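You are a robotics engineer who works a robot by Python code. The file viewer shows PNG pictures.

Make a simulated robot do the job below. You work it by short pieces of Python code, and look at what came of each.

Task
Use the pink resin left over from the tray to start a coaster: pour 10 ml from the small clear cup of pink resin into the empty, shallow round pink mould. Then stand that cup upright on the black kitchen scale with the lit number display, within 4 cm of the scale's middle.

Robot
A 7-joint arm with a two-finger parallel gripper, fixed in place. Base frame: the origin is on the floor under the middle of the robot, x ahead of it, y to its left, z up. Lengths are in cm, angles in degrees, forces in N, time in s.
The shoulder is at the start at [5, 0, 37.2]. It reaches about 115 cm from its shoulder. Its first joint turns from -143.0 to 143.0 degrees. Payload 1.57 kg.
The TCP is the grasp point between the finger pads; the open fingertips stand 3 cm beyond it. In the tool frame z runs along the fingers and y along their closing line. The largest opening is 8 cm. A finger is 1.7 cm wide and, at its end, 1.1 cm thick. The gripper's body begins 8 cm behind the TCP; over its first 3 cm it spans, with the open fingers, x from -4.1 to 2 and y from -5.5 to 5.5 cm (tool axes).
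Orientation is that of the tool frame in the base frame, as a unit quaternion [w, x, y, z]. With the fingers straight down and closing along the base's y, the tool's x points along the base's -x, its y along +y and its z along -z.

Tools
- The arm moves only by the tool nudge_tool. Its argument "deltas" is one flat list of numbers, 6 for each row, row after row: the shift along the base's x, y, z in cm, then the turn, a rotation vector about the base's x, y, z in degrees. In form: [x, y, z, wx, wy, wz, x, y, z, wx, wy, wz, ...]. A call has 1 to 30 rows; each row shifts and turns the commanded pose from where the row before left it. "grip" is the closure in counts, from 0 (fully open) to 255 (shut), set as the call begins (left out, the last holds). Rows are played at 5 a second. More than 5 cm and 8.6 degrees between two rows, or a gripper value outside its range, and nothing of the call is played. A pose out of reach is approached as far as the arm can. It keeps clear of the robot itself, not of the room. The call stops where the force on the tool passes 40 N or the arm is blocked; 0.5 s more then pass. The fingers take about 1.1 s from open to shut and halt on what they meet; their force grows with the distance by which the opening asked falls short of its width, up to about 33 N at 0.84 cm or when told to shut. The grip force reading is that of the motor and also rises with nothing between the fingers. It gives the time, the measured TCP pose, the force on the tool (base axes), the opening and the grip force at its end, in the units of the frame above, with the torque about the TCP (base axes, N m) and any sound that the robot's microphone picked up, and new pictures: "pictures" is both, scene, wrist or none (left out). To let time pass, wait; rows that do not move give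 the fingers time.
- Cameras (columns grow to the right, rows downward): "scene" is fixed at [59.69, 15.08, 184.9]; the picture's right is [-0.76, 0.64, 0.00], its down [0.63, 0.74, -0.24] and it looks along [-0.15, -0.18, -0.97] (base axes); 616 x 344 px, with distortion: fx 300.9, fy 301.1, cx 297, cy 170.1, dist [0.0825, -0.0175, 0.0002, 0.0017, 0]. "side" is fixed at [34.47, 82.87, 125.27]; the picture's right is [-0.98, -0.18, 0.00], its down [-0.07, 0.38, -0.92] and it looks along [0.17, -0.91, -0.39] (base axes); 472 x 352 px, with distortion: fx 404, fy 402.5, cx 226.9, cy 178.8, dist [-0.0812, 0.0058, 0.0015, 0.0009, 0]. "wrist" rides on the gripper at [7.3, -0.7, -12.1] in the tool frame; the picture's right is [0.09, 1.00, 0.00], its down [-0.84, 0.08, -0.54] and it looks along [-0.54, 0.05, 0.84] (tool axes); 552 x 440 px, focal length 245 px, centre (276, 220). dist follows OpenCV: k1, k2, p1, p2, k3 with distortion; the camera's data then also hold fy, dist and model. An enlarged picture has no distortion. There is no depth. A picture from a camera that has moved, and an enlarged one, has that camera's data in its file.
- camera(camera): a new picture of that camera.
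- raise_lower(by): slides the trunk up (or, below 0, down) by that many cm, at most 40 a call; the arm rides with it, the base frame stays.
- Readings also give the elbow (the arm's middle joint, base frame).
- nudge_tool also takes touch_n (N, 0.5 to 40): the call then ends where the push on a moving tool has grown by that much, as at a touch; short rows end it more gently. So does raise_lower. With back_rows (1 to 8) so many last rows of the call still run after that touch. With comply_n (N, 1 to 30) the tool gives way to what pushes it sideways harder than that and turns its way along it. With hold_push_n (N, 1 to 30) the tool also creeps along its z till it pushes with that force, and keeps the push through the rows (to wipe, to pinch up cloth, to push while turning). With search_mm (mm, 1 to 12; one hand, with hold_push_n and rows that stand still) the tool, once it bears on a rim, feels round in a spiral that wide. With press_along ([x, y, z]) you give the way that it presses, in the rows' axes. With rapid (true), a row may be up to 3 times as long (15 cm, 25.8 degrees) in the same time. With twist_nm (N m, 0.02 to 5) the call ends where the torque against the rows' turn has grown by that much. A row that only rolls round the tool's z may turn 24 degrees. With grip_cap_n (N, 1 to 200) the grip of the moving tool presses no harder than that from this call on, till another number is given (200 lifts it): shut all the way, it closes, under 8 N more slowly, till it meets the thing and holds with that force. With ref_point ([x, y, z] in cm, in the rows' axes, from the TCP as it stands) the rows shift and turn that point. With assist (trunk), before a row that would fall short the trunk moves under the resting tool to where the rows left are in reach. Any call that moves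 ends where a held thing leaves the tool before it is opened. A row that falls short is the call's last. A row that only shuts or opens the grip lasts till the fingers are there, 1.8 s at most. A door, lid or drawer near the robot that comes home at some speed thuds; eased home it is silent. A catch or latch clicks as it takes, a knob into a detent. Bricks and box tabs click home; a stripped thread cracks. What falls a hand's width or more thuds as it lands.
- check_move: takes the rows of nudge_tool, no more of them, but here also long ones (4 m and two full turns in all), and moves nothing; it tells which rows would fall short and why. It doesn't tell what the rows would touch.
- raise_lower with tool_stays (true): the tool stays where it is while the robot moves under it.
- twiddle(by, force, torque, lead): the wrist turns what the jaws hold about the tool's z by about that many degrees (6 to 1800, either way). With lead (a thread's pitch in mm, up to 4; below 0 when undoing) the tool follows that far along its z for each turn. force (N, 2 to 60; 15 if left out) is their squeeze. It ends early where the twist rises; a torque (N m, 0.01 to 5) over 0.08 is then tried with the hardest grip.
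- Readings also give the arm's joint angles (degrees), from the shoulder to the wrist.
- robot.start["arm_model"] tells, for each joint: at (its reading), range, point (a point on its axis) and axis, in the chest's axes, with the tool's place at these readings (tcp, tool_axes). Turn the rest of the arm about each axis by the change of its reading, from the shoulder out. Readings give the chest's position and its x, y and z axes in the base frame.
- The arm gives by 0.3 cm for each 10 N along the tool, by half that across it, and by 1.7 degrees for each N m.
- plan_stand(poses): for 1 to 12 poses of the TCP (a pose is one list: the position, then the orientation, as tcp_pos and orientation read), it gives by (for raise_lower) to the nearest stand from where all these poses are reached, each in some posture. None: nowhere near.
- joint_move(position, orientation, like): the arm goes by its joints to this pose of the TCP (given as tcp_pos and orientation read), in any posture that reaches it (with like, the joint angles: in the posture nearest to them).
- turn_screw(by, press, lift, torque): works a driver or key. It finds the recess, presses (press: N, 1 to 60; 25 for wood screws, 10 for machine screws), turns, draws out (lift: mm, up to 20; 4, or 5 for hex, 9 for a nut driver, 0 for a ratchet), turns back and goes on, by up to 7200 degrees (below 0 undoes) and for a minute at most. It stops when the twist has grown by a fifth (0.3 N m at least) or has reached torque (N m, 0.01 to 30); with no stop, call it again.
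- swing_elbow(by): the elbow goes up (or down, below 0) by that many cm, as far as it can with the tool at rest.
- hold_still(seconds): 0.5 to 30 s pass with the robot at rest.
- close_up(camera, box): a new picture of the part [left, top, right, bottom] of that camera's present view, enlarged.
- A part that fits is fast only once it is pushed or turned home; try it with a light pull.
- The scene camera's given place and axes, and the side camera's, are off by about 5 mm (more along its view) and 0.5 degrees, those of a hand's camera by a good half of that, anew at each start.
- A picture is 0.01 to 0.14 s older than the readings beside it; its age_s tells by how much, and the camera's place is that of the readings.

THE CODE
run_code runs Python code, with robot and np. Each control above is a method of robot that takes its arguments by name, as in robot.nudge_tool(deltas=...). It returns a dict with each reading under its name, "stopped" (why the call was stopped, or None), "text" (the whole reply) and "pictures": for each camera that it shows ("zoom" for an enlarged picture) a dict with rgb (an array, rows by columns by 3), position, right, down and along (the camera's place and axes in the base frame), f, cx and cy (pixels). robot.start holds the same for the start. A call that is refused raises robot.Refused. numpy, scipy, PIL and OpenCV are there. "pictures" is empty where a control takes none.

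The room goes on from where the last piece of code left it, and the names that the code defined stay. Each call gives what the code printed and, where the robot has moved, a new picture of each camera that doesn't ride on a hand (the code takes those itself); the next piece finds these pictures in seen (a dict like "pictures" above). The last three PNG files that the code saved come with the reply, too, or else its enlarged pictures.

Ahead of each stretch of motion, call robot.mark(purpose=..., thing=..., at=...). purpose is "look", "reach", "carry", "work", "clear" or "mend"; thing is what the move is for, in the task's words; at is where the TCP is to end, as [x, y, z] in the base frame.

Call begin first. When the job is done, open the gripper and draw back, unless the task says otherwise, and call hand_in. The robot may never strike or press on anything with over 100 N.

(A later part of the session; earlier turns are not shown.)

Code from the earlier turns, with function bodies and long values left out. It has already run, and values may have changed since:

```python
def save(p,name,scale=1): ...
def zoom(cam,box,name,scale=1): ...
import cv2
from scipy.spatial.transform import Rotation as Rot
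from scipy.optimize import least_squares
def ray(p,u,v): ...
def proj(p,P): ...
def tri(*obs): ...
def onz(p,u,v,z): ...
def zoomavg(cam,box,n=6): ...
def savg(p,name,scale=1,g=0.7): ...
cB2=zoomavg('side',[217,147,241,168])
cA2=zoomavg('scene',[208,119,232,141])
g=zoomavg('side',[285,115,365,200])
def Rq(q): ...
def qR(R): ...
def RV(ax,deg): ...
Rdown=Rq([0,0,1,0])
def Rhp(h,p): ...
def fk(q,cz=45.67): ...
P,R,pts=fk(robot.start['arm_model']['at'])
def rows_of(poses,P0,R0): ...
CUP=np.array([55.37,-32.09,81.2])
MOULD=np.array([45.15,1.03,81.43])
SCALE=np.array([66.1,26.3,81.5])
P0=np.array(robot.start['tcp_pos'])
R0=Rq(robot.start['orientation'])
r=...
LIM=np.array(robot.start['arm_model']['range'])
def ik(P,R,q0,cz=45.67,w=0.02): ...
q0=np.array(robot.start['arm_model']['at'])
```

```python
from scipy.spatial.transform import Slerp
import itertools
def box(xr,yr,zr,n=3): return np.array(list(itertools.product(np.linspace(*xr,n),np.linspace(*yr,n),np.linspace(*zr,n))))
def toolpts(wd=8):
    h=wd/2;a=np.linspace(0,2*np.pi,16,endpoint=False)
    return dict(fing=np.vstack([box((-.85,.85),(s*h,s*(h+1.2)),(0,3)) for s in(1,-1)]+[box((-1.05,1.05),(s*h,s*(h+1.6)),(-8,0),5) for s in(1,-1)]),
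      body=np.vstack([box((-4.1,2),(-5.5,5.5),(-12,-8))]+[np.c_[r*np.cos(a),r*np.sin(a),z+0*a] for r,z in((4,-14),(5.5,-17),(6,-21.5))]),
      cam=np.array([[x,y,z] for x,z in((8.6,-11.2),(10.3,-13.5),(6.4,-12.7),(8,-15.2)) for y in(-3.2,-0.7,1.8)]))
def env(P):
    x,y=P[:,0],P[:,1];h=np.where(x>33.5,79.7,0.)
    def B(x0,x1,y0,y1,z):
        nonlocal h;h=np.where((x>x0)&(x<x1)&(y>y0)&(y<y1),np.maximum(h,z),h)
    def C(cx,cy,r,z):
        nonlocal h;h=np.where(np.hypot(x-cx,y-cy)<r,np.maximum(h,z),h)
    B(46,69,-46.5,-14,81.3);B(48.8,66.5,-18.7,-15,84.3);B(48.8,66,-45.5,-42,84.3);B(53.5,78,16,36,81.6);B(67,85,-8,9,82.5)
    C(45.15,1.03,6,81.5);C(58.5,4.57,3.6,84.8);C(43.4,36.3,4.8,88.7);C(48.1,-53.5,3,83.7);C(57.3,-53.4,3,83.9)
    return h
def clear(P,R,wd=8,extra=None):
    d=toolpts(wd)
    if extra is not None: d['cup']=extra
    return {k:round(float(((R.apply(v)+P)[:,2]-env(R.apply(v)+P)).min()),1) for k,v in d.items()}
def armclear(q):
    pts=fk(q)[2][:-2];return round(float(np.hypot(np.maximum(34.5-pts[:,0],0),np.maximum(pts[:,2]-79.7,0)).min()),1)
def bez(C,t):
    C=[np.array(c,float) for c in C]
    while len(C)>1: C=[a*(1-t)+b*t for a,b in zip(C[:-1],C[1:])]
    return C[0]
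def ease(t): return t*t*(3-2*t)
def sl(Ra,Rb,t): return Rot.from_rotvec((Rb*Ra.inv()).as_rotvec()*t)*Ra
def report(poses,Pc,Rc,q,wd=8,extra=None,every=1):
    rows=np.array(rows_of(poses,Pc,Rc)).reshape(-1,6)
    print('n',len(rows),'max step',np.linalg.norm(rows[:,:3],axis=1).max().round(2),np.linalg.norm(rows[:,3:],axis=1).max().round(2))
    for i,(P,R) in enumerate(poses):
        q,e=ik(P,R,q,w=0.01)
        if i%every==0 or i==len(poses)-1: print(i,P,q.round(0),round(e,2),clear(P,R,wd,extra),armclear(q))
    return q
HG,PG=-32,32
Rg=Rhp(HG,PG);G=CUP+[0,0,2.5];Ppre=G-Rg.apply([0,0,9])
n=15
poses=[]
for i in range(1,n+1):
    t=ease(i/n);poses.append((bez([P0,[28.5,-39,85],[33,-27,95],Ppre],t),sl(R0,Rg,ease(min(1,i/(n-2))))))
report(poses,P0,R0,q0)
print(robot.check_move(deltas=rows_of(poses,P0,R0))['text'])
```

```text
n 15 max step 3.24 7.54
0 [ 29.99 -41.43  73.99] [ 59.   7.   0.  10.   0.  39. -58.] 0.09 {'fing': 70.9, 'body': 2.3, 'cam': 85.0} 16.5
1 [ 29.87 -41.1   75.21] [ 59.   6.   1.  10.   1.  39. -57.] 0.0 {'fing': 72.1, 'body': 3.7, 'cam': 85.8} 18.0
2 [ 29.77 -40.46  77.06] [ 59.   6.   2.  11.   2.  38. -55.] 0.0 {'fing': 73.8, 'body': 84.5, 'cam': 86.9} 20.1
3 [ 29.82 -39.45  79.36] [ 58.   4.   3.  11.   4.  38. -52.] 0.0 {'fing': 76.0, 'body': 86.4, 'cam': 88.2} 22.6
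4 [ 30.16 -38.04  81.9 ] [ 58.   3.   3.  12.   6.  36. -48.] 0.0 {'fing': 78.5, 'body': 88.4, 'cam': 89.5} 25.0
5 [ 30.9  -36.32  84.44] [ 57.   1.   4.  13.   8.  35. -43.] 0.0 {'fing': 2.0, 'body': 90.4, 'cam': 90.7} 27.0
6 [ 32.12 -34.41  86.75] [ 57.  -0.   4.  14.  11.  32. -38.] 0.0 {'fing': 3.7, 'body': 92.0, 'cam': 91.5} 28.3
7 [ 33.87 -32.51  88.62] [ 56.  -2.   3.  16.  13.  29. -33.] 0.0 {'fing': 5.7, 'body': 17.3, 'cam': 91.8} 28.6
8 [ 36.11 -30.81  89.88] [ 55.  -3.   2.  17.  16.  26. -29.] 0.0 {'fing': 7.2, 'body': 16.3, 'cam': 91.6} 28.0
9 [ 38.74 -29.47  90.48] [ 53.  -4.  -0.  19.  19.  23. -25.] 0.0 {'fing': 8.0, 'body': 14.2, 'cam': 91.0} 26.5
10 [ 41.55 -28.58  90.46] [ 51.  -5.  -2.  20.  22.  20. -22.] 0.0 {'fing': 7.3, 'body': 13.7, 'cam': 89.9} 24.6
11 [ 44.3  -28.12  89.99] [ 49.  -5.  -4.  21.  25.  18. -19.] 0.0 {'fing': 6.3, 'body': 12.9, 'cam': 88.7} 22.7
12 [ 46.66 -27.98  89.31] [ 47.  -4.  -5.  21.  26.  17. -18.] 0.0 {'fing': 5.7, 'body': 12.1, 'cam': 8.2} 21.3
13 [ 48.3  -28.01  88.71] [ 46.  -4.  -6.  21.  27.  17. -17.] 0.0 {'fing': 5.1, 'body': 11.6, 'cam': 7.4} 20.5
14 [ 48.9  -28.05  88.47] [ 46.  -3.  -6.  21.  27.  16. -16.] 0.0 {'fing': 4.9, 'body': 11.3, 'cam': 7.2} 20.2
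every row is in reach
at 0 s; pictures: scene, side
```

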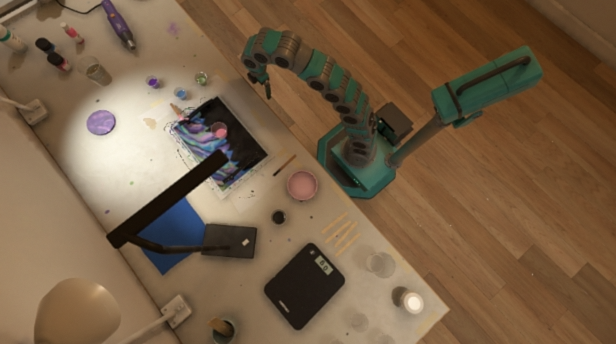

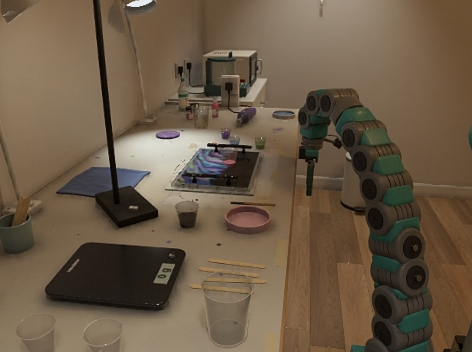

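```python
poses=[]
for i in range(1,n+1):
    t=ease(i/n);poses.append((bez([P0,[27,-40,85],[32.5,-27,94.5],Ppre],t),sl(R0,Rg,ease(min(1,(i+0.3)/(n-2))))))
report(poses,P0,R0,q0,every=20)
print([ (R.apply(toolpts()['fing'])+P)[:,0].max().round(1) for P,R in poses[:7]])
c=robot.check_move(deltas=rows_of(poses,P0,R0));print(c['text'])
cmd=[P0,R0]
def go(poses,**k):
    global last
    r=robot.nudge_tool(deltas=rows_of(poses,*cmd),**k);last=r
    if r['stopped']: cmd[:]=[np.array(r['tcp_pos']),Rq(r['orientation'])]
    else: cmd[:]=[np.array(poses[-1][0]),poses[-1][1]]
    print(r['text']);print('err',np.array(r['tcp_pos'])-poses[-1][0],np.degrees((Rq(r['orientation'])*poses[-1][1].inv()).as_rotvec()));return r
if 'every row' in c['text']:
    robot.mark(purpose='reach',thing='small clear cup of pink resin',at=[float(x) for x in Ppre])
    r=go(poses,grip=0,pictures='wrist')
    w1=robot.camera(camera='wrist')['pictures']['wrist'];save(w1,'w1.png',2)
```

```text
n 15 max step 3.25 7.52
0 [ 29.94 -41.47  73.99] [ 59.   7.   0.  10.   1.  39. -58.] 0.0 {'fing': 70.9, 'body': 2.4, 'cam': 84.9} 16.6
14 [ 48.9  -28.05  88.47] [ 46.  -3.  -6.  21.  28.  16. -17.] 0.0 {'fing': 4.9, 'body': 11.3, 'cam': 7.2} 20.2
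[np.float64(31.1), np.float64(31.0), np.float64(31.1), np.float64(31.5), np.float64(32.3), np.float64(33.5), np.float64(35.3)]
every row is in reach
time: 3.1
tcp_pos: [38.65, -29.73, 90.17]
orientation: [0.423, 0.217, 0.871, -0.122]
wrist_force: [-0.8, 0.8, 0.4]
wrist_torque: [0.03, 0.0, 0.03]
width: 8.03
grasp_force: 0.0
joint angles: [53.0, -4.6, 0.2, 19.9, 19.4, 21.9, -25.0]
elbow: [6.21, -2.15, 99.66]
out of reach, approached as far as the arm can: row 11 (row 11: the arm would meet the robot's body; short by 2.8 cm and 4.0 degrees)
joints allow a turn about the tool's z of: [220.0, -190.0]
trunk travel left (down, up): [-9.2, 11.8]
chest position: [-0.12, 0.05, 45.55]
chest axes: [[1.0, 0.0, 0.0002], [0.0, 1.0, -0.0004], [-0.0002, 0.0004, 1.0]]
err [-10.25  -1.68   1.7 ] [1.49 5.81 3.12]
at 3 s; pictures: scene, side, w1.png
```

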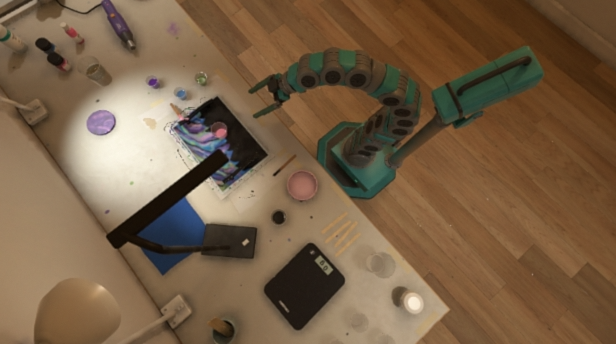

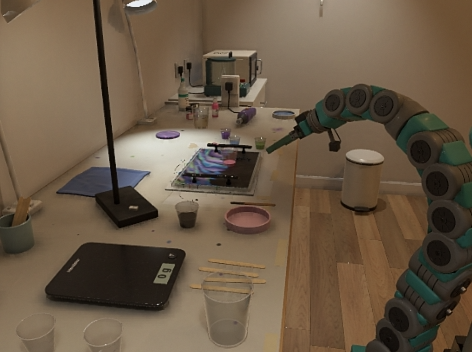

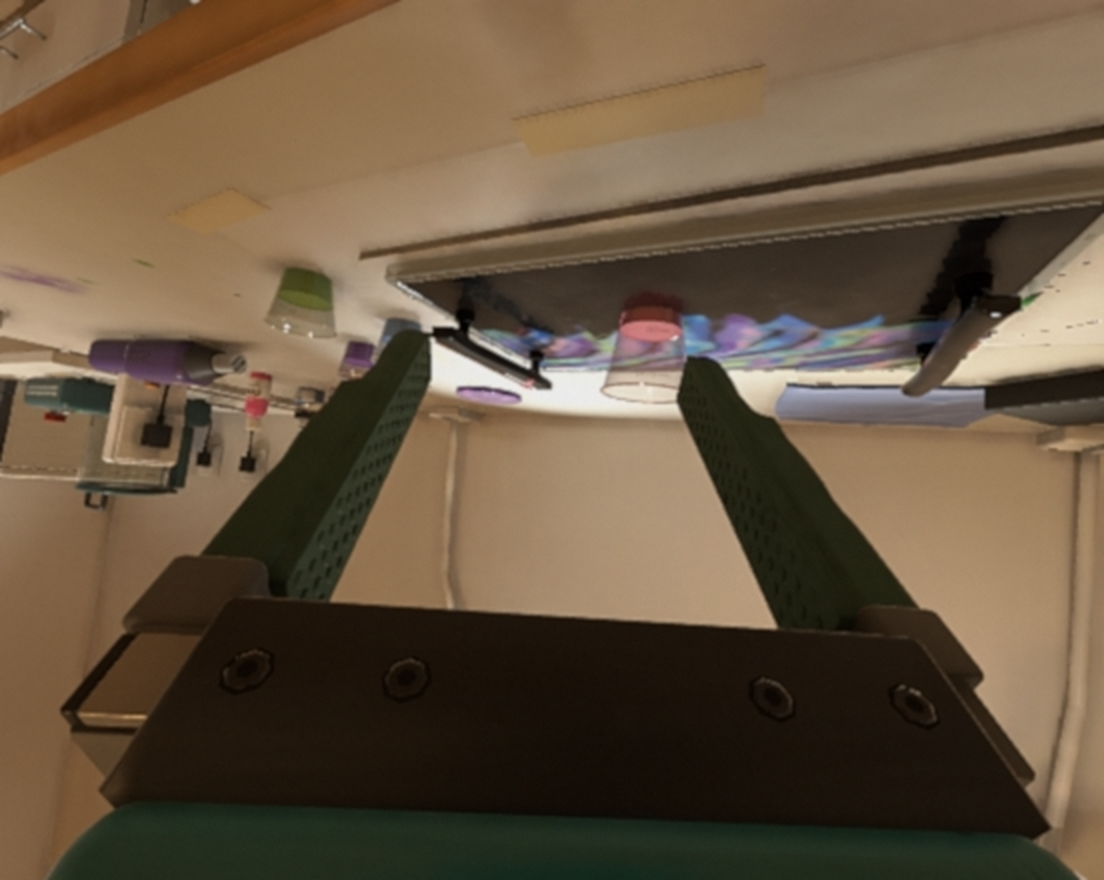

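```python
print(r.keys(), r['stopped'])
cmd[:]=[np.array(r['tcp_pos']),Rq(r['orientation'])]
qn=np.array(r['joint angles'])
print(fk(qn)[2])
b=zoom('scene',[320,30,560,210],'b.png',2)
im=cv2.imread('b.png')
for p in proj(b,fk(qn)[2]): cv2.circle(im,(int(p[0]*2),int(p[1]*2)),4,(0,0,255),-1)
cv2.imwrite('b.png',im)
a=zoom('side',[330,100,472,352],'a.png',2.5)
wz=zoom('wrist',[285,135,365,215],'wz.png',2)
print({k:v for k,v in wz.items() if k!='rgb'})
```

```text
dict_keys(['stopped', 'text', 'time', 'tcp_pos', 'orientation', 'wrist_force', 'wrist_torque', 'width', 'grasp_force', 'joint angles', 'elbow', 'out of reach, approached as far as the arm can', "joints allow a turn about the tool's z of", 'trunk travel left (down, up)', 'chest position', 'chest axes', 'pictures']) None
[[  5.     0.    45.67]
 [  4.65   0.46  52.85]
 [  3.96   1.38  59.95]
 [  2.93   2.75  66.95]
 [  1.87   4.11  73.94]
 [  0.8    5.45  80.93]
 [  1.22   4.81  88.09]
 [  3.09   2.27  94.56]
 [  6.18  -1.88  99.57]
 [ 10.13  -7.13 102.52]
 [ 13.58 -11.72 105.11]
 [ 18.59 -16.87 105.54]
 [ 23.94 -21.19 103.39]
 [ 28.04 -23.56  99.71]
 [ 38.64 -29.69  90.21]]
b.png 587.6 42.3 268.8 (346, 616, 3)
a.png 537.5 127.9 109.1 (351, 472, 3)
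wz.png 1346.9 6.5 467.5 (440, 552, 3)
{'position': array([ 25.89, -23.38,  91.92]), 'right': array([ 0.43,  0.9 , -0.1 ]), 'down': array([0.13, 0.05, 0.99]), 'along': array([ 0.89, -0.44, -0.09]), 'f': 1346.9, 'cx': 6.5, 'cy': 467.5, 'age_s': 0.026}
at 3 s; pictures: b.png, a.png, wz.png
```

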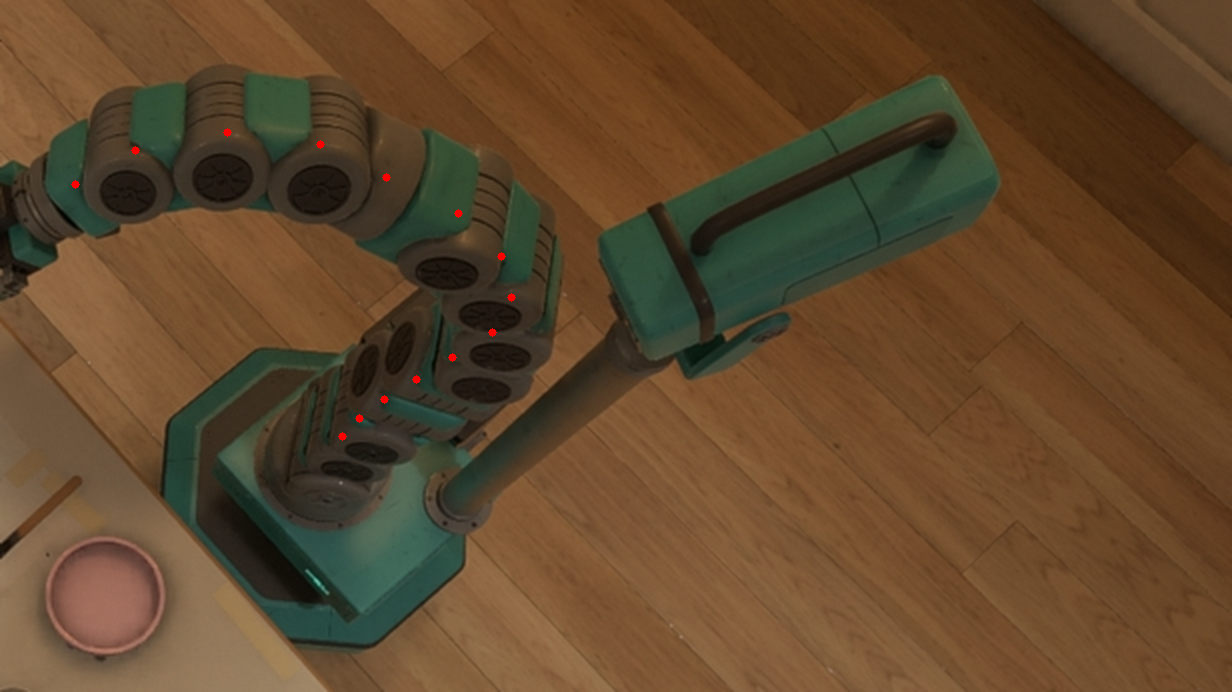

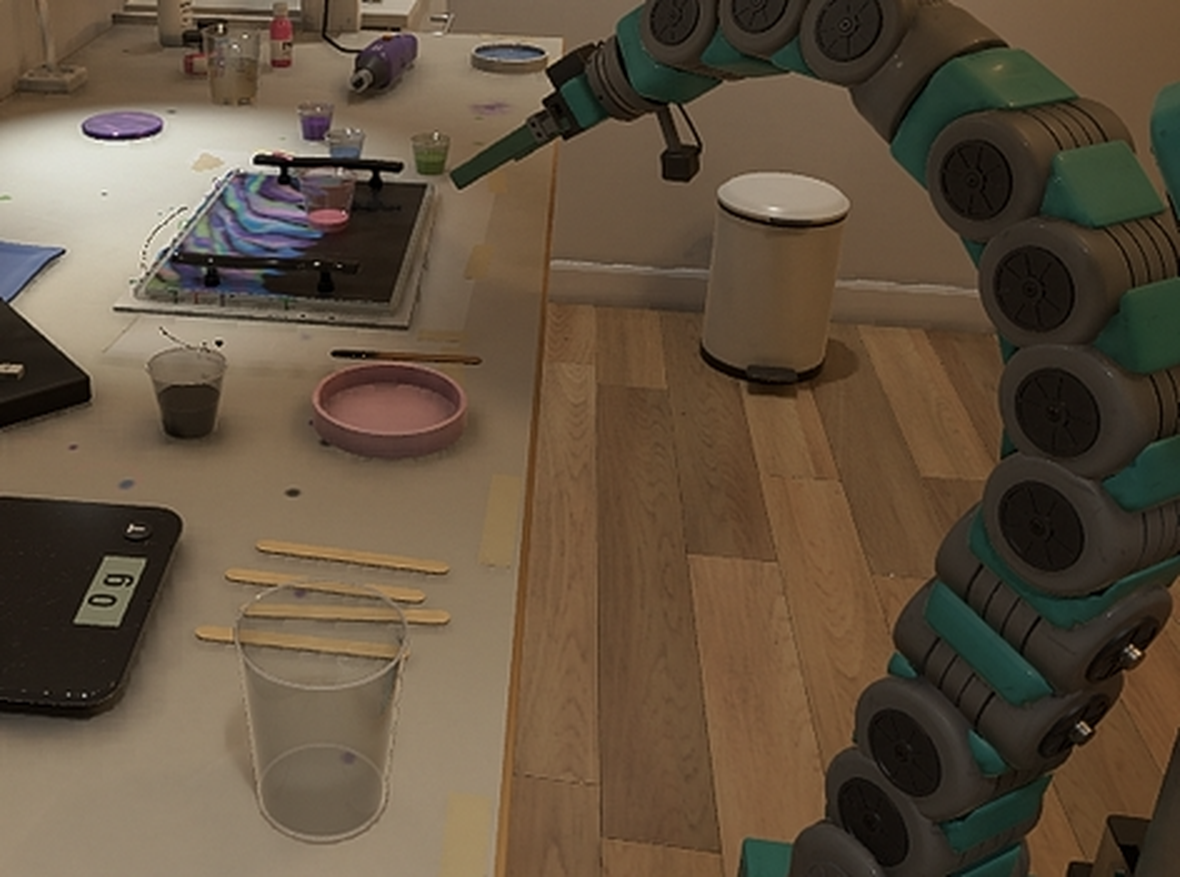

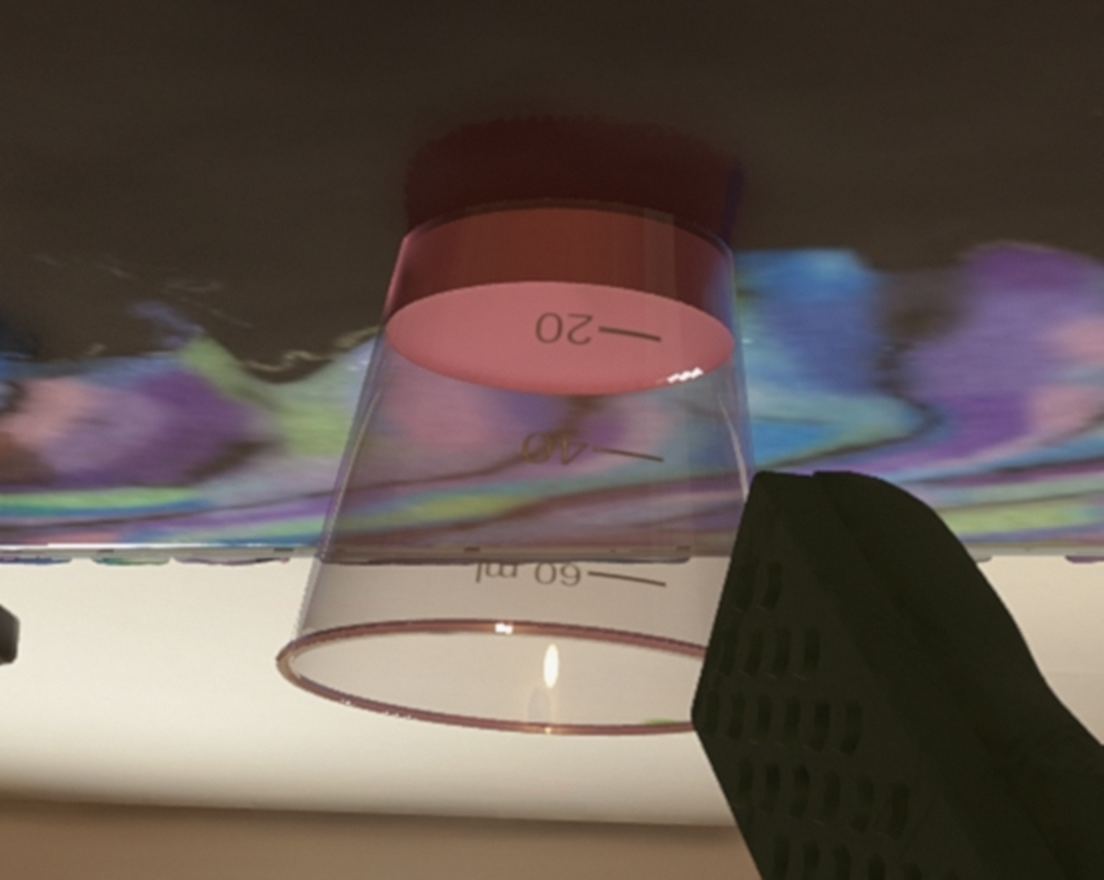

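```python
for z in (35,38,41,45): print('mast base',onz(b,458/2,500/2,z))
for z in (90,95,100,105): print('mast top',onz(b,637/2,345/2,z))
for z in (105,110,115): print('head',onz(b,600/2,238/2,z),onz(b,648/2,340/2,z),onz(b,940/2,78/2,z))
def circ(c,r,n=360,R=None):
    a=np.linspace(0,2*np.pi,n+1);v=np.c_[r*np.cos(a),r*np.sin(a),0*a]
    return np.array(c)+(v if R is None else R.apply(v))
def dpoly(pts,poly):
    out=[]
    A=poly[:-1];Dv=poly[1:]-A
    for p in pts:
        t=np.clip(((p-A)*Dv).sum(1)/(Dv*Dv).sum(1),0,1);E=p-(A+t[:,None]*Dv);d=np.linalg.norm(E,axis=1);i=d.argmin()
        out.append(d[i]*np.sign(Dv[i,0]*E[i,1]-Dv[i,1]*E[i,0]))
    return np.array(out)
obs=[(wz,2,'rim',[(284,662),(500,627),(600,632),(700,651),(400,631),(330,640),(350,701),(450,722),(550,729),(680,726)]),
(wz,2,'liq',[(386,328),(733,348),(545,281),(575,394),(450,289),(650,294),(450,375)]),
(wz,2,'bot',[(550,207),(470,214),(640,216),(700,235),(420,232)]),
(cB2,2.5,'rim',[(274,172),(921,162),(600,66),(600,268)]),
(cB2,2.5,'liq',[(376,602),(824,596),(600,520),(600,677)]),
(cB2,2.5,'bot',[(600,766),(480,753),(720,752),(400,720),(800,716)]),
(cA2,2,'rim',[(328,345),(816,310),(590,105),(570,555),(400,180),(750,165),(740,490),(400,503)]),
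(cA2,2,'liq',[(493,455),(660,299),(550,343),(770,343)])]
def fc(x):
    res=[]
    for p,s,k,pts in obs:
        off={id(wz):x[8:11],id(cB2):x[11:14],id(cA2):x[14:17]}[id(p)]
        h,r_={'rim':(x[3],x[4]),'liq':(x[5],x[6]),'bot':(0,x[7])}[k]
        res+=list(dpoly(np.array(pts,float),proj(p,circ(x[:3]+off+[0,0,h],r_))*s)/2)
    return np.r_[res,x[8:11]/0.3,x[11:17]/0.8]
s=least_squares(fc,np.r_[CUP,4.7,2.7,0.85,1.9,1.8,np.zeros(9)]);x=s.x;print(np.round(x,3).tolist(),np.abs(s.fun).max())
print('V',np.pi*x[5]/3*(x[6]**2+x[6]*x[7]+x[7]**2))
```

```text
mast base [-4.88 15.15 35.  ]
mast base [-3.59 15.15 38.  ]
mast base [-2.29 15.15 41.  ]
mast base [-0.57 15.14 45.  ]
mast top [-2.8  15.15 90.  ]
mast top [ 0.49 15.15 95.  ]
mast top [  3.78  15.15 100.  ]
mast top [  7.08  15.14 105.  ]
head [  2.94   7.44 105.  ] [  6.18  15.39 105.  ] [-26.98  14.92 105.  ]
head [  6.49   7.92 110.  ] [  9.53  15.37 110.  ] [-21.56  14.93 110.  ]
head [ 10.04   8.39 115.  ] [ 12.87  15.35 115.  ] [-16.13  14.94 115.  ]
[54.417, -31.44, 81.32, 4.651, 2.68, 0.816, 1.875, 1.815, -0.259, 0.117, -0.027, 0.615, -0.261, 0.206, 1.228, -0.571, -0.011] 2.422260225817129
V 8.727753458481637
at 3 s; pictures: none, as the robot has not moved
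```

```python
BODY=np.vstack([np.c_[np.full(20,-2),np.full(20,15.15),np.linspace(45,95,20)],np.linspace([1,11,98],[-27,18,98],12)])
def bodyd(q):
    pts=fk(q)[2];pts=np.vstack([pts,(pts[1:]+pts[:-1])/2]);return round(float(np.linalg.norm(pts[:,None]-BODY[None],axis=2).min()),1)
print('now',bodyd(qn))
def dense(keys,Pc,Rc,dp=2,da=5):
    out=[]
    for P,R in keys:
        n=int(np.ceil(max(np.linalg.norm(P-Pc)/dp,np.degrees((R*Rc.inv()).magnitude())/da,1)))
        out.append([(Pc+(P-Pc)*i/n,sl(Rc,R,i/n)) for i in range(1,n+1)]);Pc,Rc=P,R
    return out
for pit,hp in [(32,0),(32,30),(32,45),(32,60),(32,75),(38,45),(38,60)]:
    Rg_=Rhp(-30,pit);Pg=CUP+[-0.7,0.4,2.5]-Rg_.apply([0,0,1.5])
    keys=[(Pg-Rg_.apply([0,0,7]),Rg_),(Pg,Rg_),(Pg+[0,0,6],Rg_)]
    Rp=Rhp(hp,pit);Pp=MOULD+RV([0,0,1],hp).apply([-2,-3.5,6.5])
    keys+=[(Pp,Rp),(Pp,Rp*RV([0,0,1],-75)),(Pp-[0,0,1],Rhp(hp,22)*RV([0,0,1],-135)),(Pp+[0,0,3],Rp)]
    Rs=Rhp(35,pit);Ps=SCALE+[0,0,2.5]-Rs.apply([0,0,1.5])
    keys+=[(Ps+[0,0,6],Rs),(Ps,Rs),(Ps-Rs.apply([0,0,8])+[0,0,4],Rs)]
    print(pit,hp,robot.check_move(deltas=rows_of(keys,*cmd))['text'])
    q=qn
    for i,sg in enumerate(dense(keys,*cmd,3,8)):
        m=99;em=0;ac=99
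        for P,R in sg: q,e=ik(P,R,q,w=0.01);m=min(m,bodyd(q));em=max(em,e);ac=min(ac,armclear(q))
        if i in(0,3,5,7,8,9):print('   ',i,q.round(0),m,round(em,2),ac)
```

```text
now 9.6
32 0 every row is in reach
    0 [ 45.  -3.  -5.  21.  26.  16. -19.] 9.8 0.0 20.0
    3 [ 23. -10.  -4.  26.  33.  19. -29.] 5.3 0.0 21.2
    5 [  -1.  -12.    7.   29.  -23.   11. -122.] 11.9 0.0 19.0
    7 [  6.   5.  -9.  12.  45.  22. -25.] 4.8 0.0 19.2
    8 [ -0.   3.  -9.  16.  47.  17. -35.] 16.7 0.0 16.5
    9 [  5.   2.  -7.  14.  45.  22. -30.] 14.6 0.0 18.5
32 30 every row is in reach
    0 [ 45.  -3.  -5.  21.  26.  16. -19.] 9.8 0.0 20.0
    3 [ 21.  -6.   9.  23.  26.  23. -53.] 13.2 0.0 20.3
    5 [  -1.  -10.   27.   25.  -25.   17. -160.] 14.9 0.0 16.6
    7 [  4.   5.  -9.  12.  43.  21. -25.] 12.8 0.0 19.2
    8 [ -1.   3.  -8.  17.  46.  17. -34.] 16.7 0.0 16.5
    9 [  4.   2.  -7.  14.  43.  22. -30.] 14.7 0.0 18.5
32 45 every row is in reach
    0 [ 45.  -3.  -5.  21.  26.  16. -19.] 9.8 0.0 20.0
    3 [ 18.  -3.  12.  20.  27.  28. -62.] 14.5 0.0 19.7
    5 [ -13.   -9.   32.   21.  -27.   22. -172.] 15.5 0.01 15.5
    7 [ -4.   5.  -5.  12.  34.  21. -23.] 15.8 0.0 19.4
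    8 [ -8.   4.  -4.  17.  35.  16. -31.] 16.7 0.0 16.5
    9 [ -4.   2.  -3.  14.  33.  22. -27.] 15.4 0.0 18.5
32 60 every row is in reach
    0 [ 45.  -3.  -5.  21.  26.  16. -19.] 9.8 0.0 20.0
    3 [ 15.   0.  14.  16.  29.  33. -70.] 15.3 0.0 19.6
    5 [ -45.  -14.   35.   15.  -47.   28. -172.] 16.1 0.01 14.8
    7 [-29.   5.   6.  12.   1.  20. -15.] 16.6 0.0 18.6
    8 [-28.   4.   7.  16.   0.  15. -17.] 16.7 0.0 16.5
    9 [-28.   2.   6.  14.   0.  21. -16.] 16.7 0.0 18.5
32 75 every row is in reach
    0 [ 45.  -3.  -5.  21.  26.  16. -19.] 9.8 0.0 20.0
    3 [ 11.   4.  14.  12.  35.  39. -76.] 15.7 0.0 19.6
    5 [ -77.  -19.   30.   12.  -62.   33. -172.] 16.7 0.04 7.3
    7 [-66.   3.  20.   9. -42.  22.  -7.] 15.5 0.0 15.1
    8 [-58.   1.  21.  14. -46.  18.   0.] 16.1 0.0 14.3
    9 [-62.  -1.  18.  12. -44.  23.  -2.] 16.6 0.0 15.7
38 45 every row is in reach
    0 [ 49.  -2.  -6.  18.  26.  21. -16.] 10.3 0.0 22.5
    3 [ 21.  -2.   9.  18.  30.  30. -62.] 15.3 0.0 21.5
    5 [ -13.   -9.   32.   21.  -27.   22. -172.] 15.4 0.01 15.5
    7 [ -2.   7.  -6.   8.  31.  25. -17.] 16.2 0.0 16.5
    8 [ -5.   5.  -6.  14.  32.  21. -25.] 16.7 0.0 18.0
    9 [ -1.   4.  -4.  10.  31.  26. -20.] 16.7 0.0 19.6
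38 60 every row is in reach
    0 [ 49.  -2.  -6.  18.  26.  21. -16.] 10.3 0.0 22.5
    3 [ 18.   1.  10.  15.  33.  35. -70.] 16.5 0.0 21.5
    5 [ -45.  -14.   35.   15.  -47.   28. -172.] 16.2 0.02 14.8
    7 [-31.   7.   6.   8.  -1.  25. -14.] 16.6 0.0 16.2
    8 [-30.   5.   7.  14.  -2.  20. -15.] 16.6 0.0 17.3
    9 [-30.   4.   6.   9.  -2.  26. -14.] 16.6 0.0 18.9
at 3 s; pictures: scene, side
```

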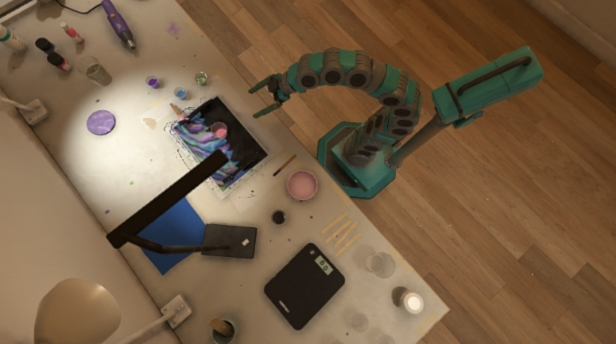

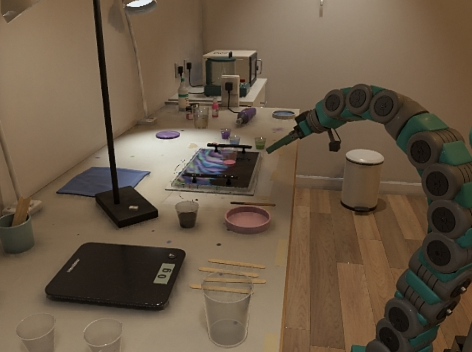

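```python
CUP=np.array([54.6,-31.5,81.3])
for hg,pg in [(-30,36),(-20,36),(-15,35),(-10,35),(-10,38),(0,35)]:
    Rg=Rhp(hg,pg);G=CUP+[0,0,2.5];Ppre=G-Rg.apply([0,0,9])
    n=7;poses=[(cmd[0]+(Ppre-cmd[0])*ease(i/n),sl(cmd[1],Rg,ease(i/n))) for i in range(1,n+1)]
    q=qn;o=[]
    for P,R in poses+[(G-Rg.apply([0,0,1.5]),Rg),(G-Rg.apply([0,0,1.5])+[0,0,6],Rg)]: q,e=ik(P,R,q,w=0.01);o.append(bodyd(q))
    print(hg,pg,Ppre,o,q.round(0),robot.check_move(deltas=rows_of(poses,*cmd))['text'])
```

```text
-30 36 [ 48.29 -27.86  89.09] [9.7, 9.9, 10.3, 11.0, 11.5, 12.0, 12.2, 15.5, 16.7] [ 49.   1.  -6.  15.  25.  21. -13.] every row is in reach
-20 36 [ 47.76 -29.01  89.09] [9.9, 10.5, 11.4, 12.3, 13.2, 13.9, 14.2, 16.7, 16.7] [ 45.   2.  -1.  15.  24.  22. -23.] every row is in reach
-15 35 [ 47.48 -29.59  88.96] [9.9, 10.8, 11.9, 13.1, 14.1, 14.9, 15.2, 16.7, 16.7] [ 43.   2.   1.  15.  23.  22. -29.] every row is in reach
-10 35 [ 47.34 -30.22  88.96] [10.0, 11.2, 12.5, 13.9, 15.2, 16.0, 16.2, 16.7, 16.7] [ 41.   2.   3.  14.  23.  23. -33.] every row is in reach
-10 38 [ 47.62 -30.27  89.34] [10.1, 11.3, 12.8, 14.4, 15.9, 16.6, 16.7, 16.7, 16.7] [ 42.   3.   2.  13.  23.  25. -32.] every row is in reach
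0 35 [ 47.23 -31.5   88.96] [10.2, 11.8, 13.6, 15.4, 16.5, 16.7, 16.7, 16.7, 16.7] [ 38.   4.   7.  12.  23.  26. -42.] every row is in reach
at 3 s; pictures: scene, side
```

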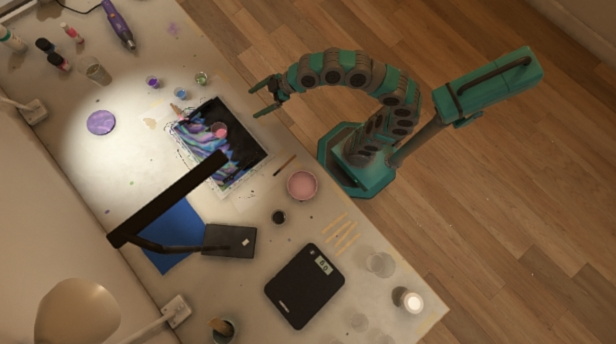

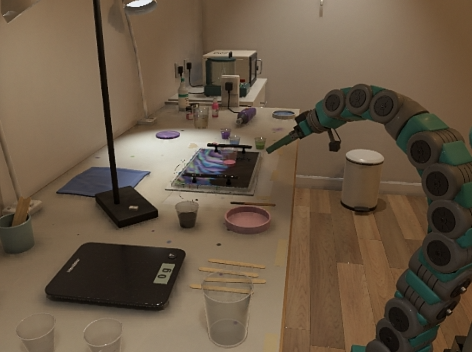

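```python
def go(poses,**k):
    global last
    r=robot.nudge_tool(deltas=rows_of(poses,*cmd),**k);last=r
    r['ok']=not(r['stopped'] or 'out of reach' in r['text'] or np.linalg.norm(np.array(r['tcp_pos'])-poses[-1][0])>0.8)
    if not r['ok']: cmd[:]=[np.array(r['tcp_pos']),Rq(r['orientation'])]
    else: cmd[:]=[np.array(poses[-1][0]),poses[-1][1]]
    print(r['text']);print('err',np.array(r['tcp_pos'])-poses[-1][0],np.degrees((Rq(r['orientation'])*poses[-1][1].inv()).as_rotvec()));return r
def line(P,R,n,frm=None):
    a,b_=frm or cmd
    return [(a+(np.array(P)-a)*ease(i/n),sl(b_,R,ease(i/n))) for i in range(1,n+1)]
HG,PG=-15,33
Rg=Rhp(HG,PG);G=CUP+[0,0,2.5];Ppre=G-Rg.apply([0,0,8.3])
robot.mark(purpose='reach',thing='small clear cup of pink resin',at=[float(x) for x in Ppre])
r=go(line(Ppre,Rg,7),pictures='wrist')
w2=robot.camera(camera='wrist')['pictures']['wrist'];save(w2,'w2.png',2)
def zat(cam,P,half,name,scale=2,g=0.8):
    p=robot.camera(camera=cam)['pictures'][cam];u,v=proj(p,P)[0];H,Wd=p['rgb'].shape[:2]
    z=robot.close_up(camera=cam,box=[int(max(0,u-half)),int(max(0,v-half)),int(min(Wd,u+half)),int(min(H,v+half))])['pictures']['zoom'];savg(z,name,scale,g);return z
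wz2=zat('wrist',CUP+[0,0,2.4],45,'wz2.png')
sz=zat('side',CUP+[-4,0,4],32,'sz.png',2.5)
```

```text
time: 5.6
tcp_pos: [47.78, -29.62, 88.57]
orientation: [0.471, 0.116, 0.872, -0.061]
wrist_force: [0.3, 0.8, 0.2]
wrist_torque: [0.04, 0.0, 0.0]
width: 8.03
grasp_force: 0.1
joint angles: [42.6, -1.8, 4.0, 19.6, 20.8, 19.2, -33.6]
elbow: [9.09, -8.8, 98.61]
joints allow a turn about the tool's z of: [220.0, -170.0]
trunk travel left (down, up): [-9.2, 11.8]
chest position: [-0.11, 0.04, 45.55]
chest axes: [[1.0, 0.0, 0.0], [0.0, 1.0, -0.0001], [0.0, 0.0001, 1.0]]
err [-0.1   0.08  0.25] [ 0.23  0.22 -0.07]
at 6 s; pictures: scene, side, w2.png, wz2.png, sz.png
```

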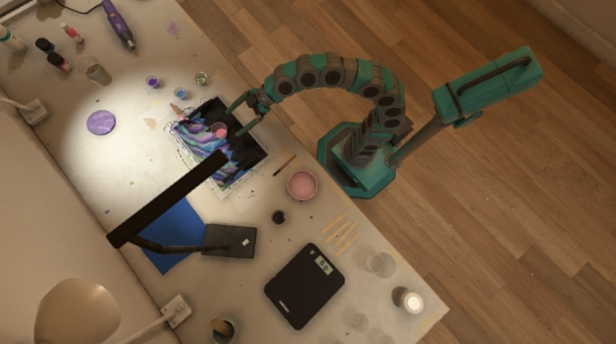

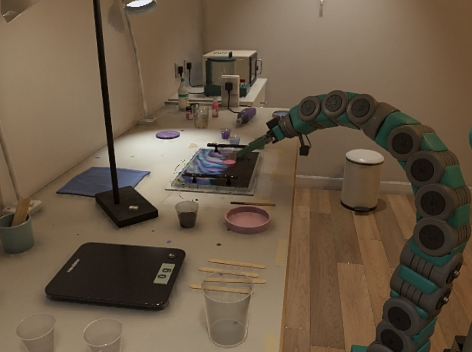

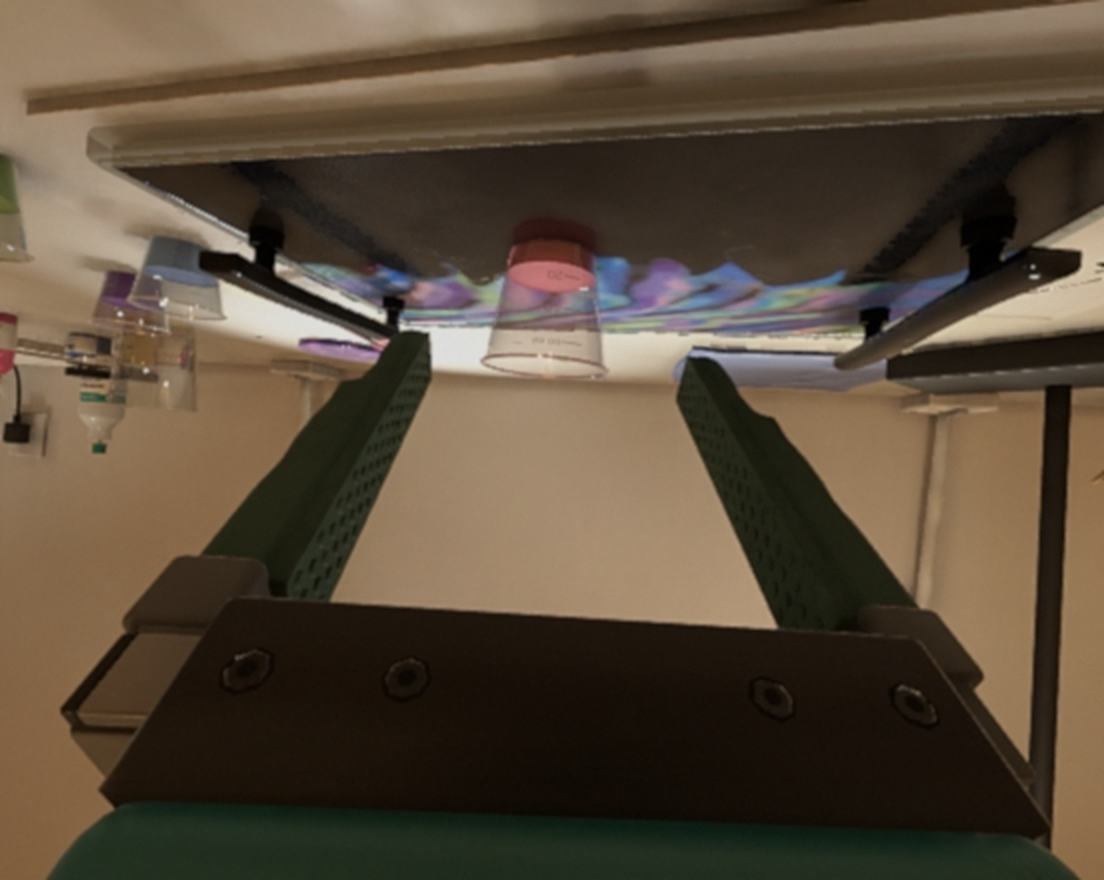

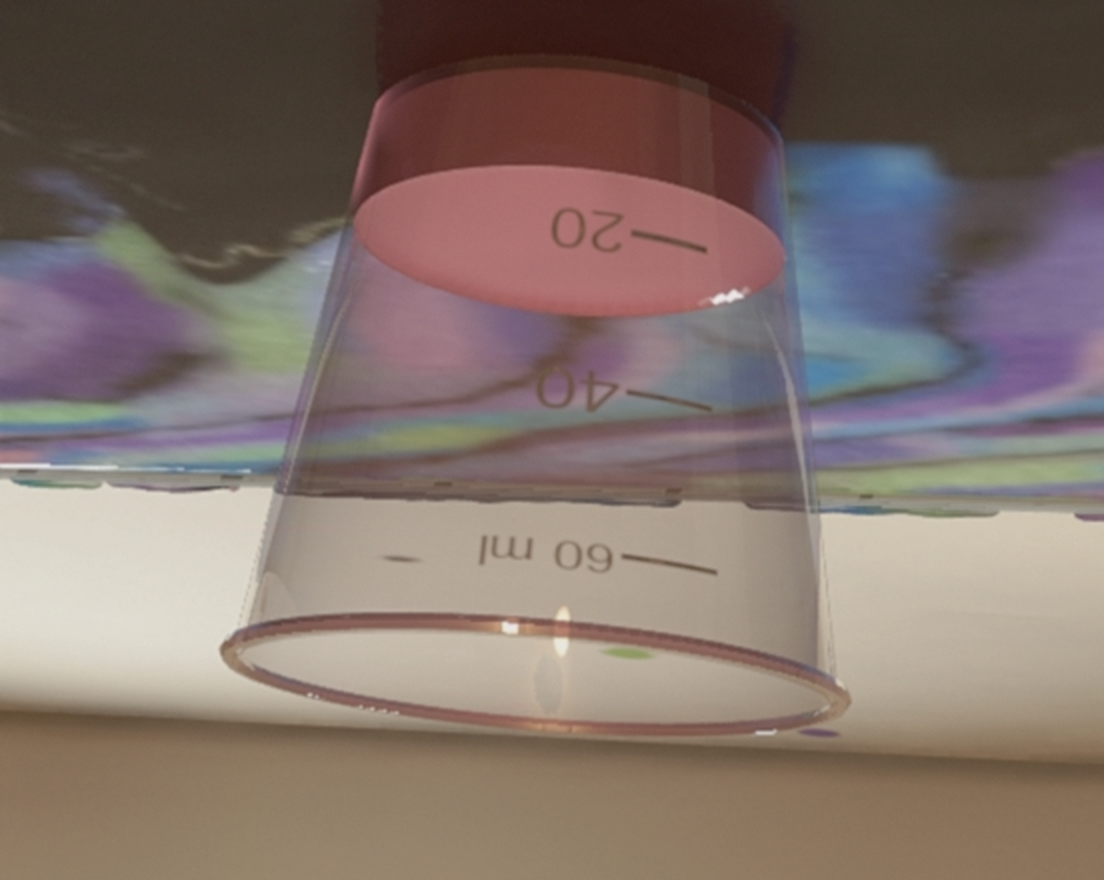

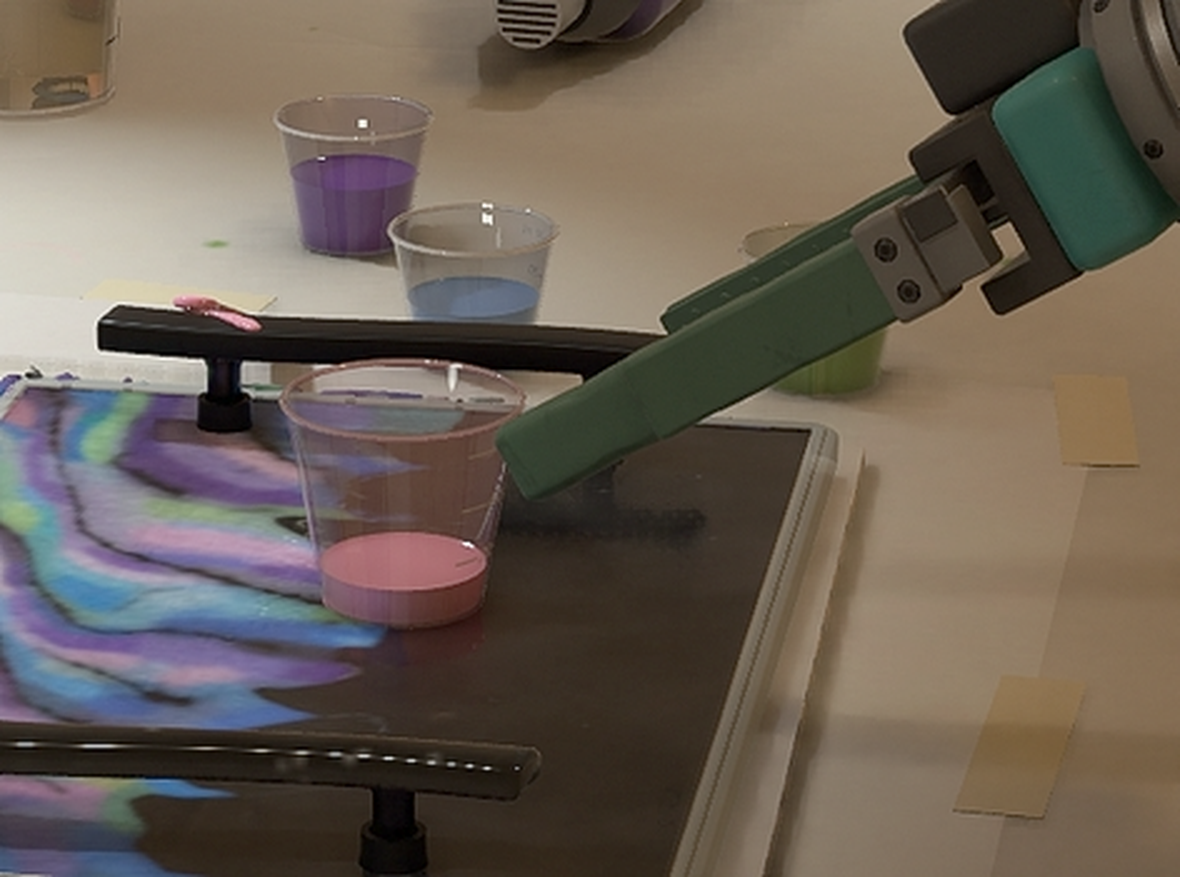

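```python
obs2=obs+[(wz2,2,'rim',[(230,651),(841,699),(510,625),(400,621),(300,627),(650,638),(780,664),(300,690),(400,709),(550,727),(680,730),(790,723)]),
(wz2,2,'liq',[(355,222),(785,257),(540,165),(590,316),(430,175),(700,193),(430,283),(700,305)]),
(wz2,2,'bot',[(550,68),(450,77),(660,84),(740,116),(395,97)])]
def fc(x):
    res=[]
    for p,s,k,pts in obs2:
        off={id(wz):x[8:11],id(wz2):x[8:11]*0.85+x[17:20],id(cB2):x[11:14],id(cA2):x[14:17]}[id(p)]
        h,r_={'rim':(x[3],x[4]),'liq':(x[5],x[6]),'bot':(0,x[7])}[k]
        res+=list(dpoly(np.array(pts,float),proj(p,circ(x[:3]+off+[0,0,h],r_))*s)/2)
    return np.r_[res,x[8:11]/0.3,x[11:17]/0.8,x[17:20]/0.1]
s=least_squares(fc,np.r_[CUP,4.7,2.7,0.85,1.9,1.8,np.zeros(12)]);x=s.x;print(np.round(x,3).tolist(),np.abs(s.fun).max())
print('V',np.pi*x[5]/3*(x[6]**2+x[6]*x[7]+x[7]**2))
print('as seen by wrist',x[:3]+x[8:11]*0.85+x[17:20])
Pm,Rm=np.array(r['tcp_pos']),Rq(r['orientation'])
tips=Pm+Rm.apply([[.85,-4.015,3],[-.85,-4.015,3],[.85,4.015,3],[-.85,4.015,3]])
print(proj(w2,tips)*2);print(proj(sz,tips)*2.5)
def over(p,name,scale,P,col=(0,0,255),rad=3):
    im=cv2.imread(name)
    for u,v in proj(p,P): cv2.circle(im,(int(u*scale),int(v*scale)),rad,col,-1)
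    cv2.imwrite(name,im)
ft=robot.close_up(camera='wrist',box=[185,120,375,260])['pictures']['zoom'];savg(ft,'ft.png',2,0.6);over(ft,'ft.png',2,tips)
sc=zat('scene',CUP+[-4,0,5],22,'sc.png',2,0.6);over(sc,'sc.png',2,tips);over(sc,'sc.png',2,circ(x[:3]+[0,0,x[3]],x[4],24),(0,255,0),2)
```

```text
[54.543, -31.629, 81.18, 4.671, 2.687, 0.815, 1.884, 1.817, -0.251, 0.266, 0.064, 0.557, -0.451, 0.201, 1.093, -0.503, -0.145, 0.014, -0.097, -0.053] 2.533122735557124
V 8.761564394251376
as seen by wrist [ 54.34 -31.5   81.18]
[[431.19 346.26]
 [433.27 392.21]
 [671.26 366.61]
 [660.65 410.44]]
[[698.43 382.21]
 [661.48 316.19]
 [553.93 488.98]
 [514.64 419.33]]
at 6 s; pictures: ft.png, sc.png
```

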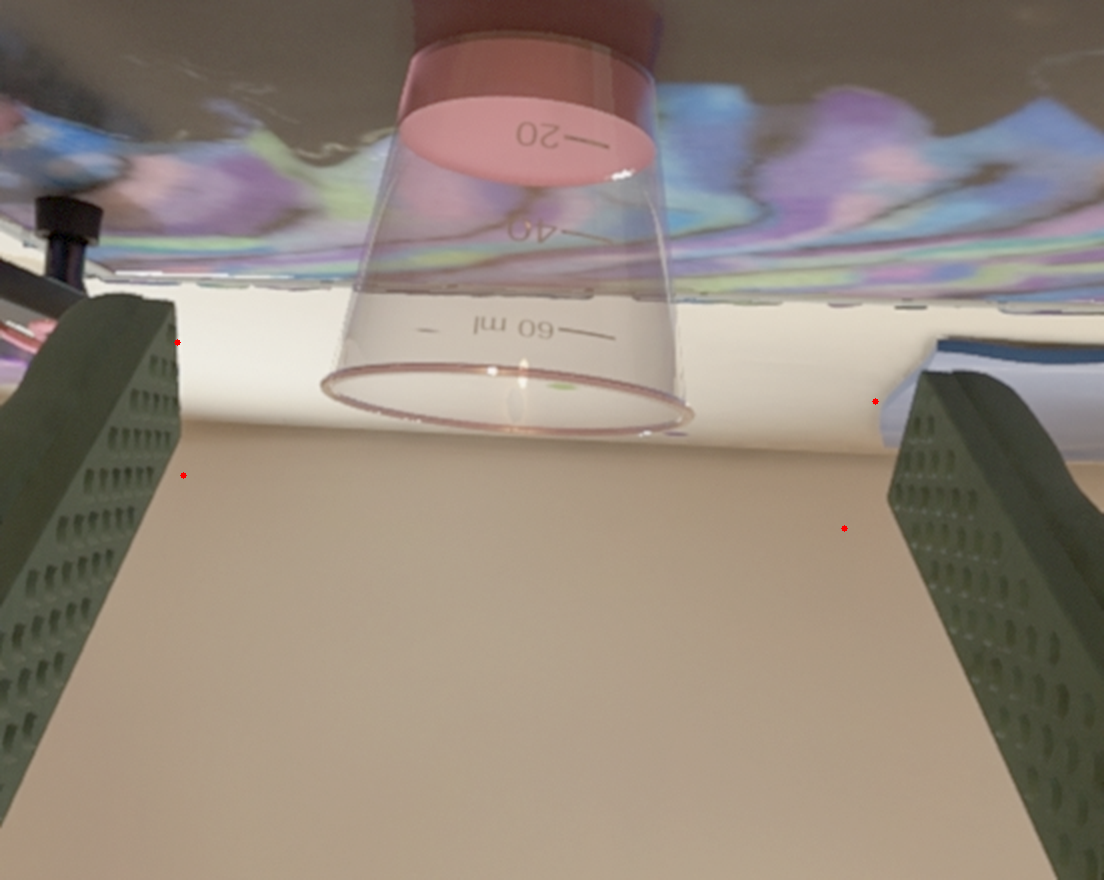

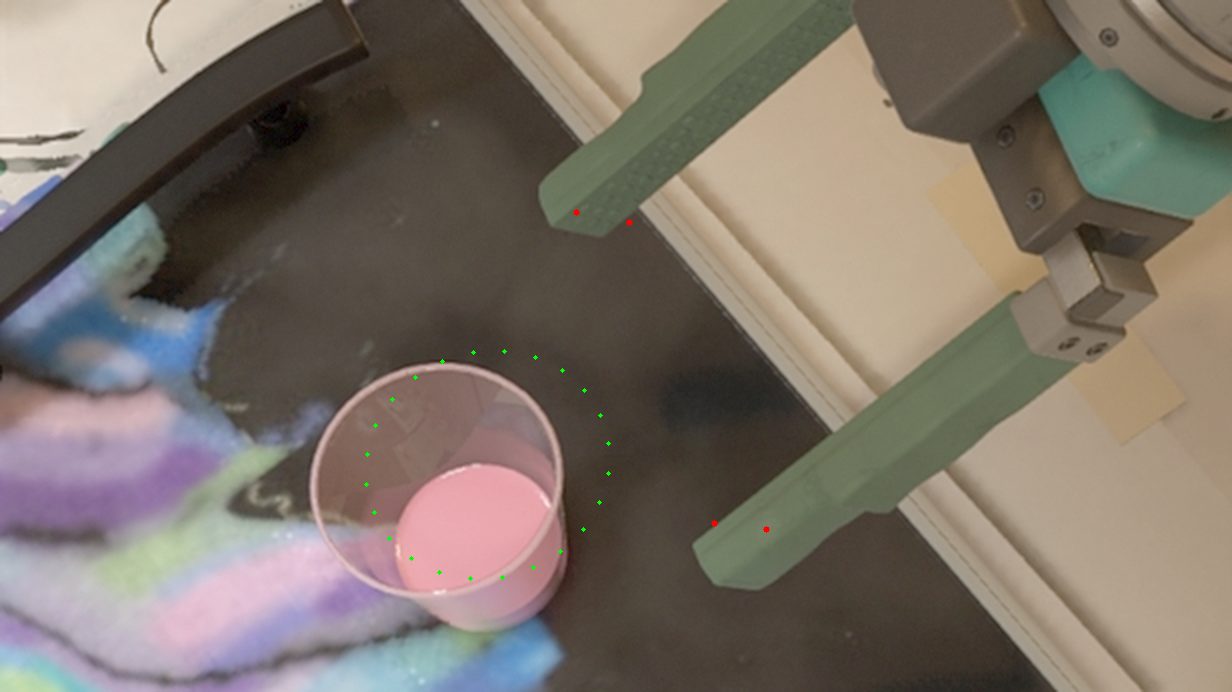

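```python
CUP=np.array([54.9,-31.97,81.35])
cmd[:]=[np.array(r['tcp_pos']),Rq(r['orientation'])]
Pg=CUP+[0,0,2.55]-Rg.apply([0,0,1.4]);print(Pg,clear(Pg,Rg))
robot.mark(purpose='reach',thing='small clear cup of pink resin',at=[float(x) for x in Pg])
r=go(line(Pg,Rg,7))
if r['ok'] and np.linalg.norm(np.array(r['tcp_pos'])-Pg)<0.35:
    r=go([(Pg,Rg)],grip=255,grip_cap_n=6)
wz3=zat('wrist',CUP+[0,0,2.4],85,'wz3.png')
sz=zat('side',CUP+[-1,0,2.5],22,'sz.png',2.5)
sc=zat('scene',CUP+[-1,0,3],18,'sc.png',2,0.7)
```

```text
[ 53.77 -31.67  84.66] {'fing': 1.0, 'body': 6.0, 'cam': 3.7}
time: 7.4
tcp_pos: [53.82, -31.71, 84.79]
orientation: [0.473, 0.115, 0.871, -0.063]
wrist_force: [1.1, -0.5, 0.7]
wrist_torque: [0.0, 0.01, 0.01]
width: 8.03
grasp_force: 0.0
joint angles: [39.2, 0.5, 3.6, 19.7, 21.3, 16.4, -34.3]
elbow: [14.02, -11.69, 97.03]
joints allow a turn about the tool's z of: [220.0, -170.0]
trunk travel left (down, up): [-9.2, 11.8]
chest position: [-0.09, 0.02, 45.55]
chest axes: [[1.0, 0.0, -0.0005], [0.0, 1.0, 0.0001], [0.0005, -0.0001, 1.0]]
err [ 0.05 -0.04  0.13] [-0.06 -0.   -0.07]
time: 10.2
tcp_pos: [53.84, -31.67, 84.84]
orientation: [0.471, 0.115, 0.872, -0.062]
wrist_force: [0.3, -0.1, -0.3]
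mean force: [-0.06, -0.04, -0.02]
wrist_torque: [0.01, -0.03, -0.02]
width: 4.66
grasp_force: 5.8
joint angles: [39.2, 0.6, 3.5, 19.5, 21.3, 16.6, -34.0]
elbow: [14.06, -11.56, 97.28]
joints allow a turn about the tool's z of: [220.0, -170.0]
trunk travel left (down, up): [-9.2, 11.8]
chest position: [-0.09, 0.03, 45.55]
chest axes: [[1.0, 0.0, -0.0005], [0.0, 1.0, 0.0001], [0.0005, -0.0001, 1.0]]
err [ 0.07 -0.    0.18] [ 0.08  0.24 -0.02]
at 10 s; pictures: scene, side, wz3.png, sz.png, sc.png
```

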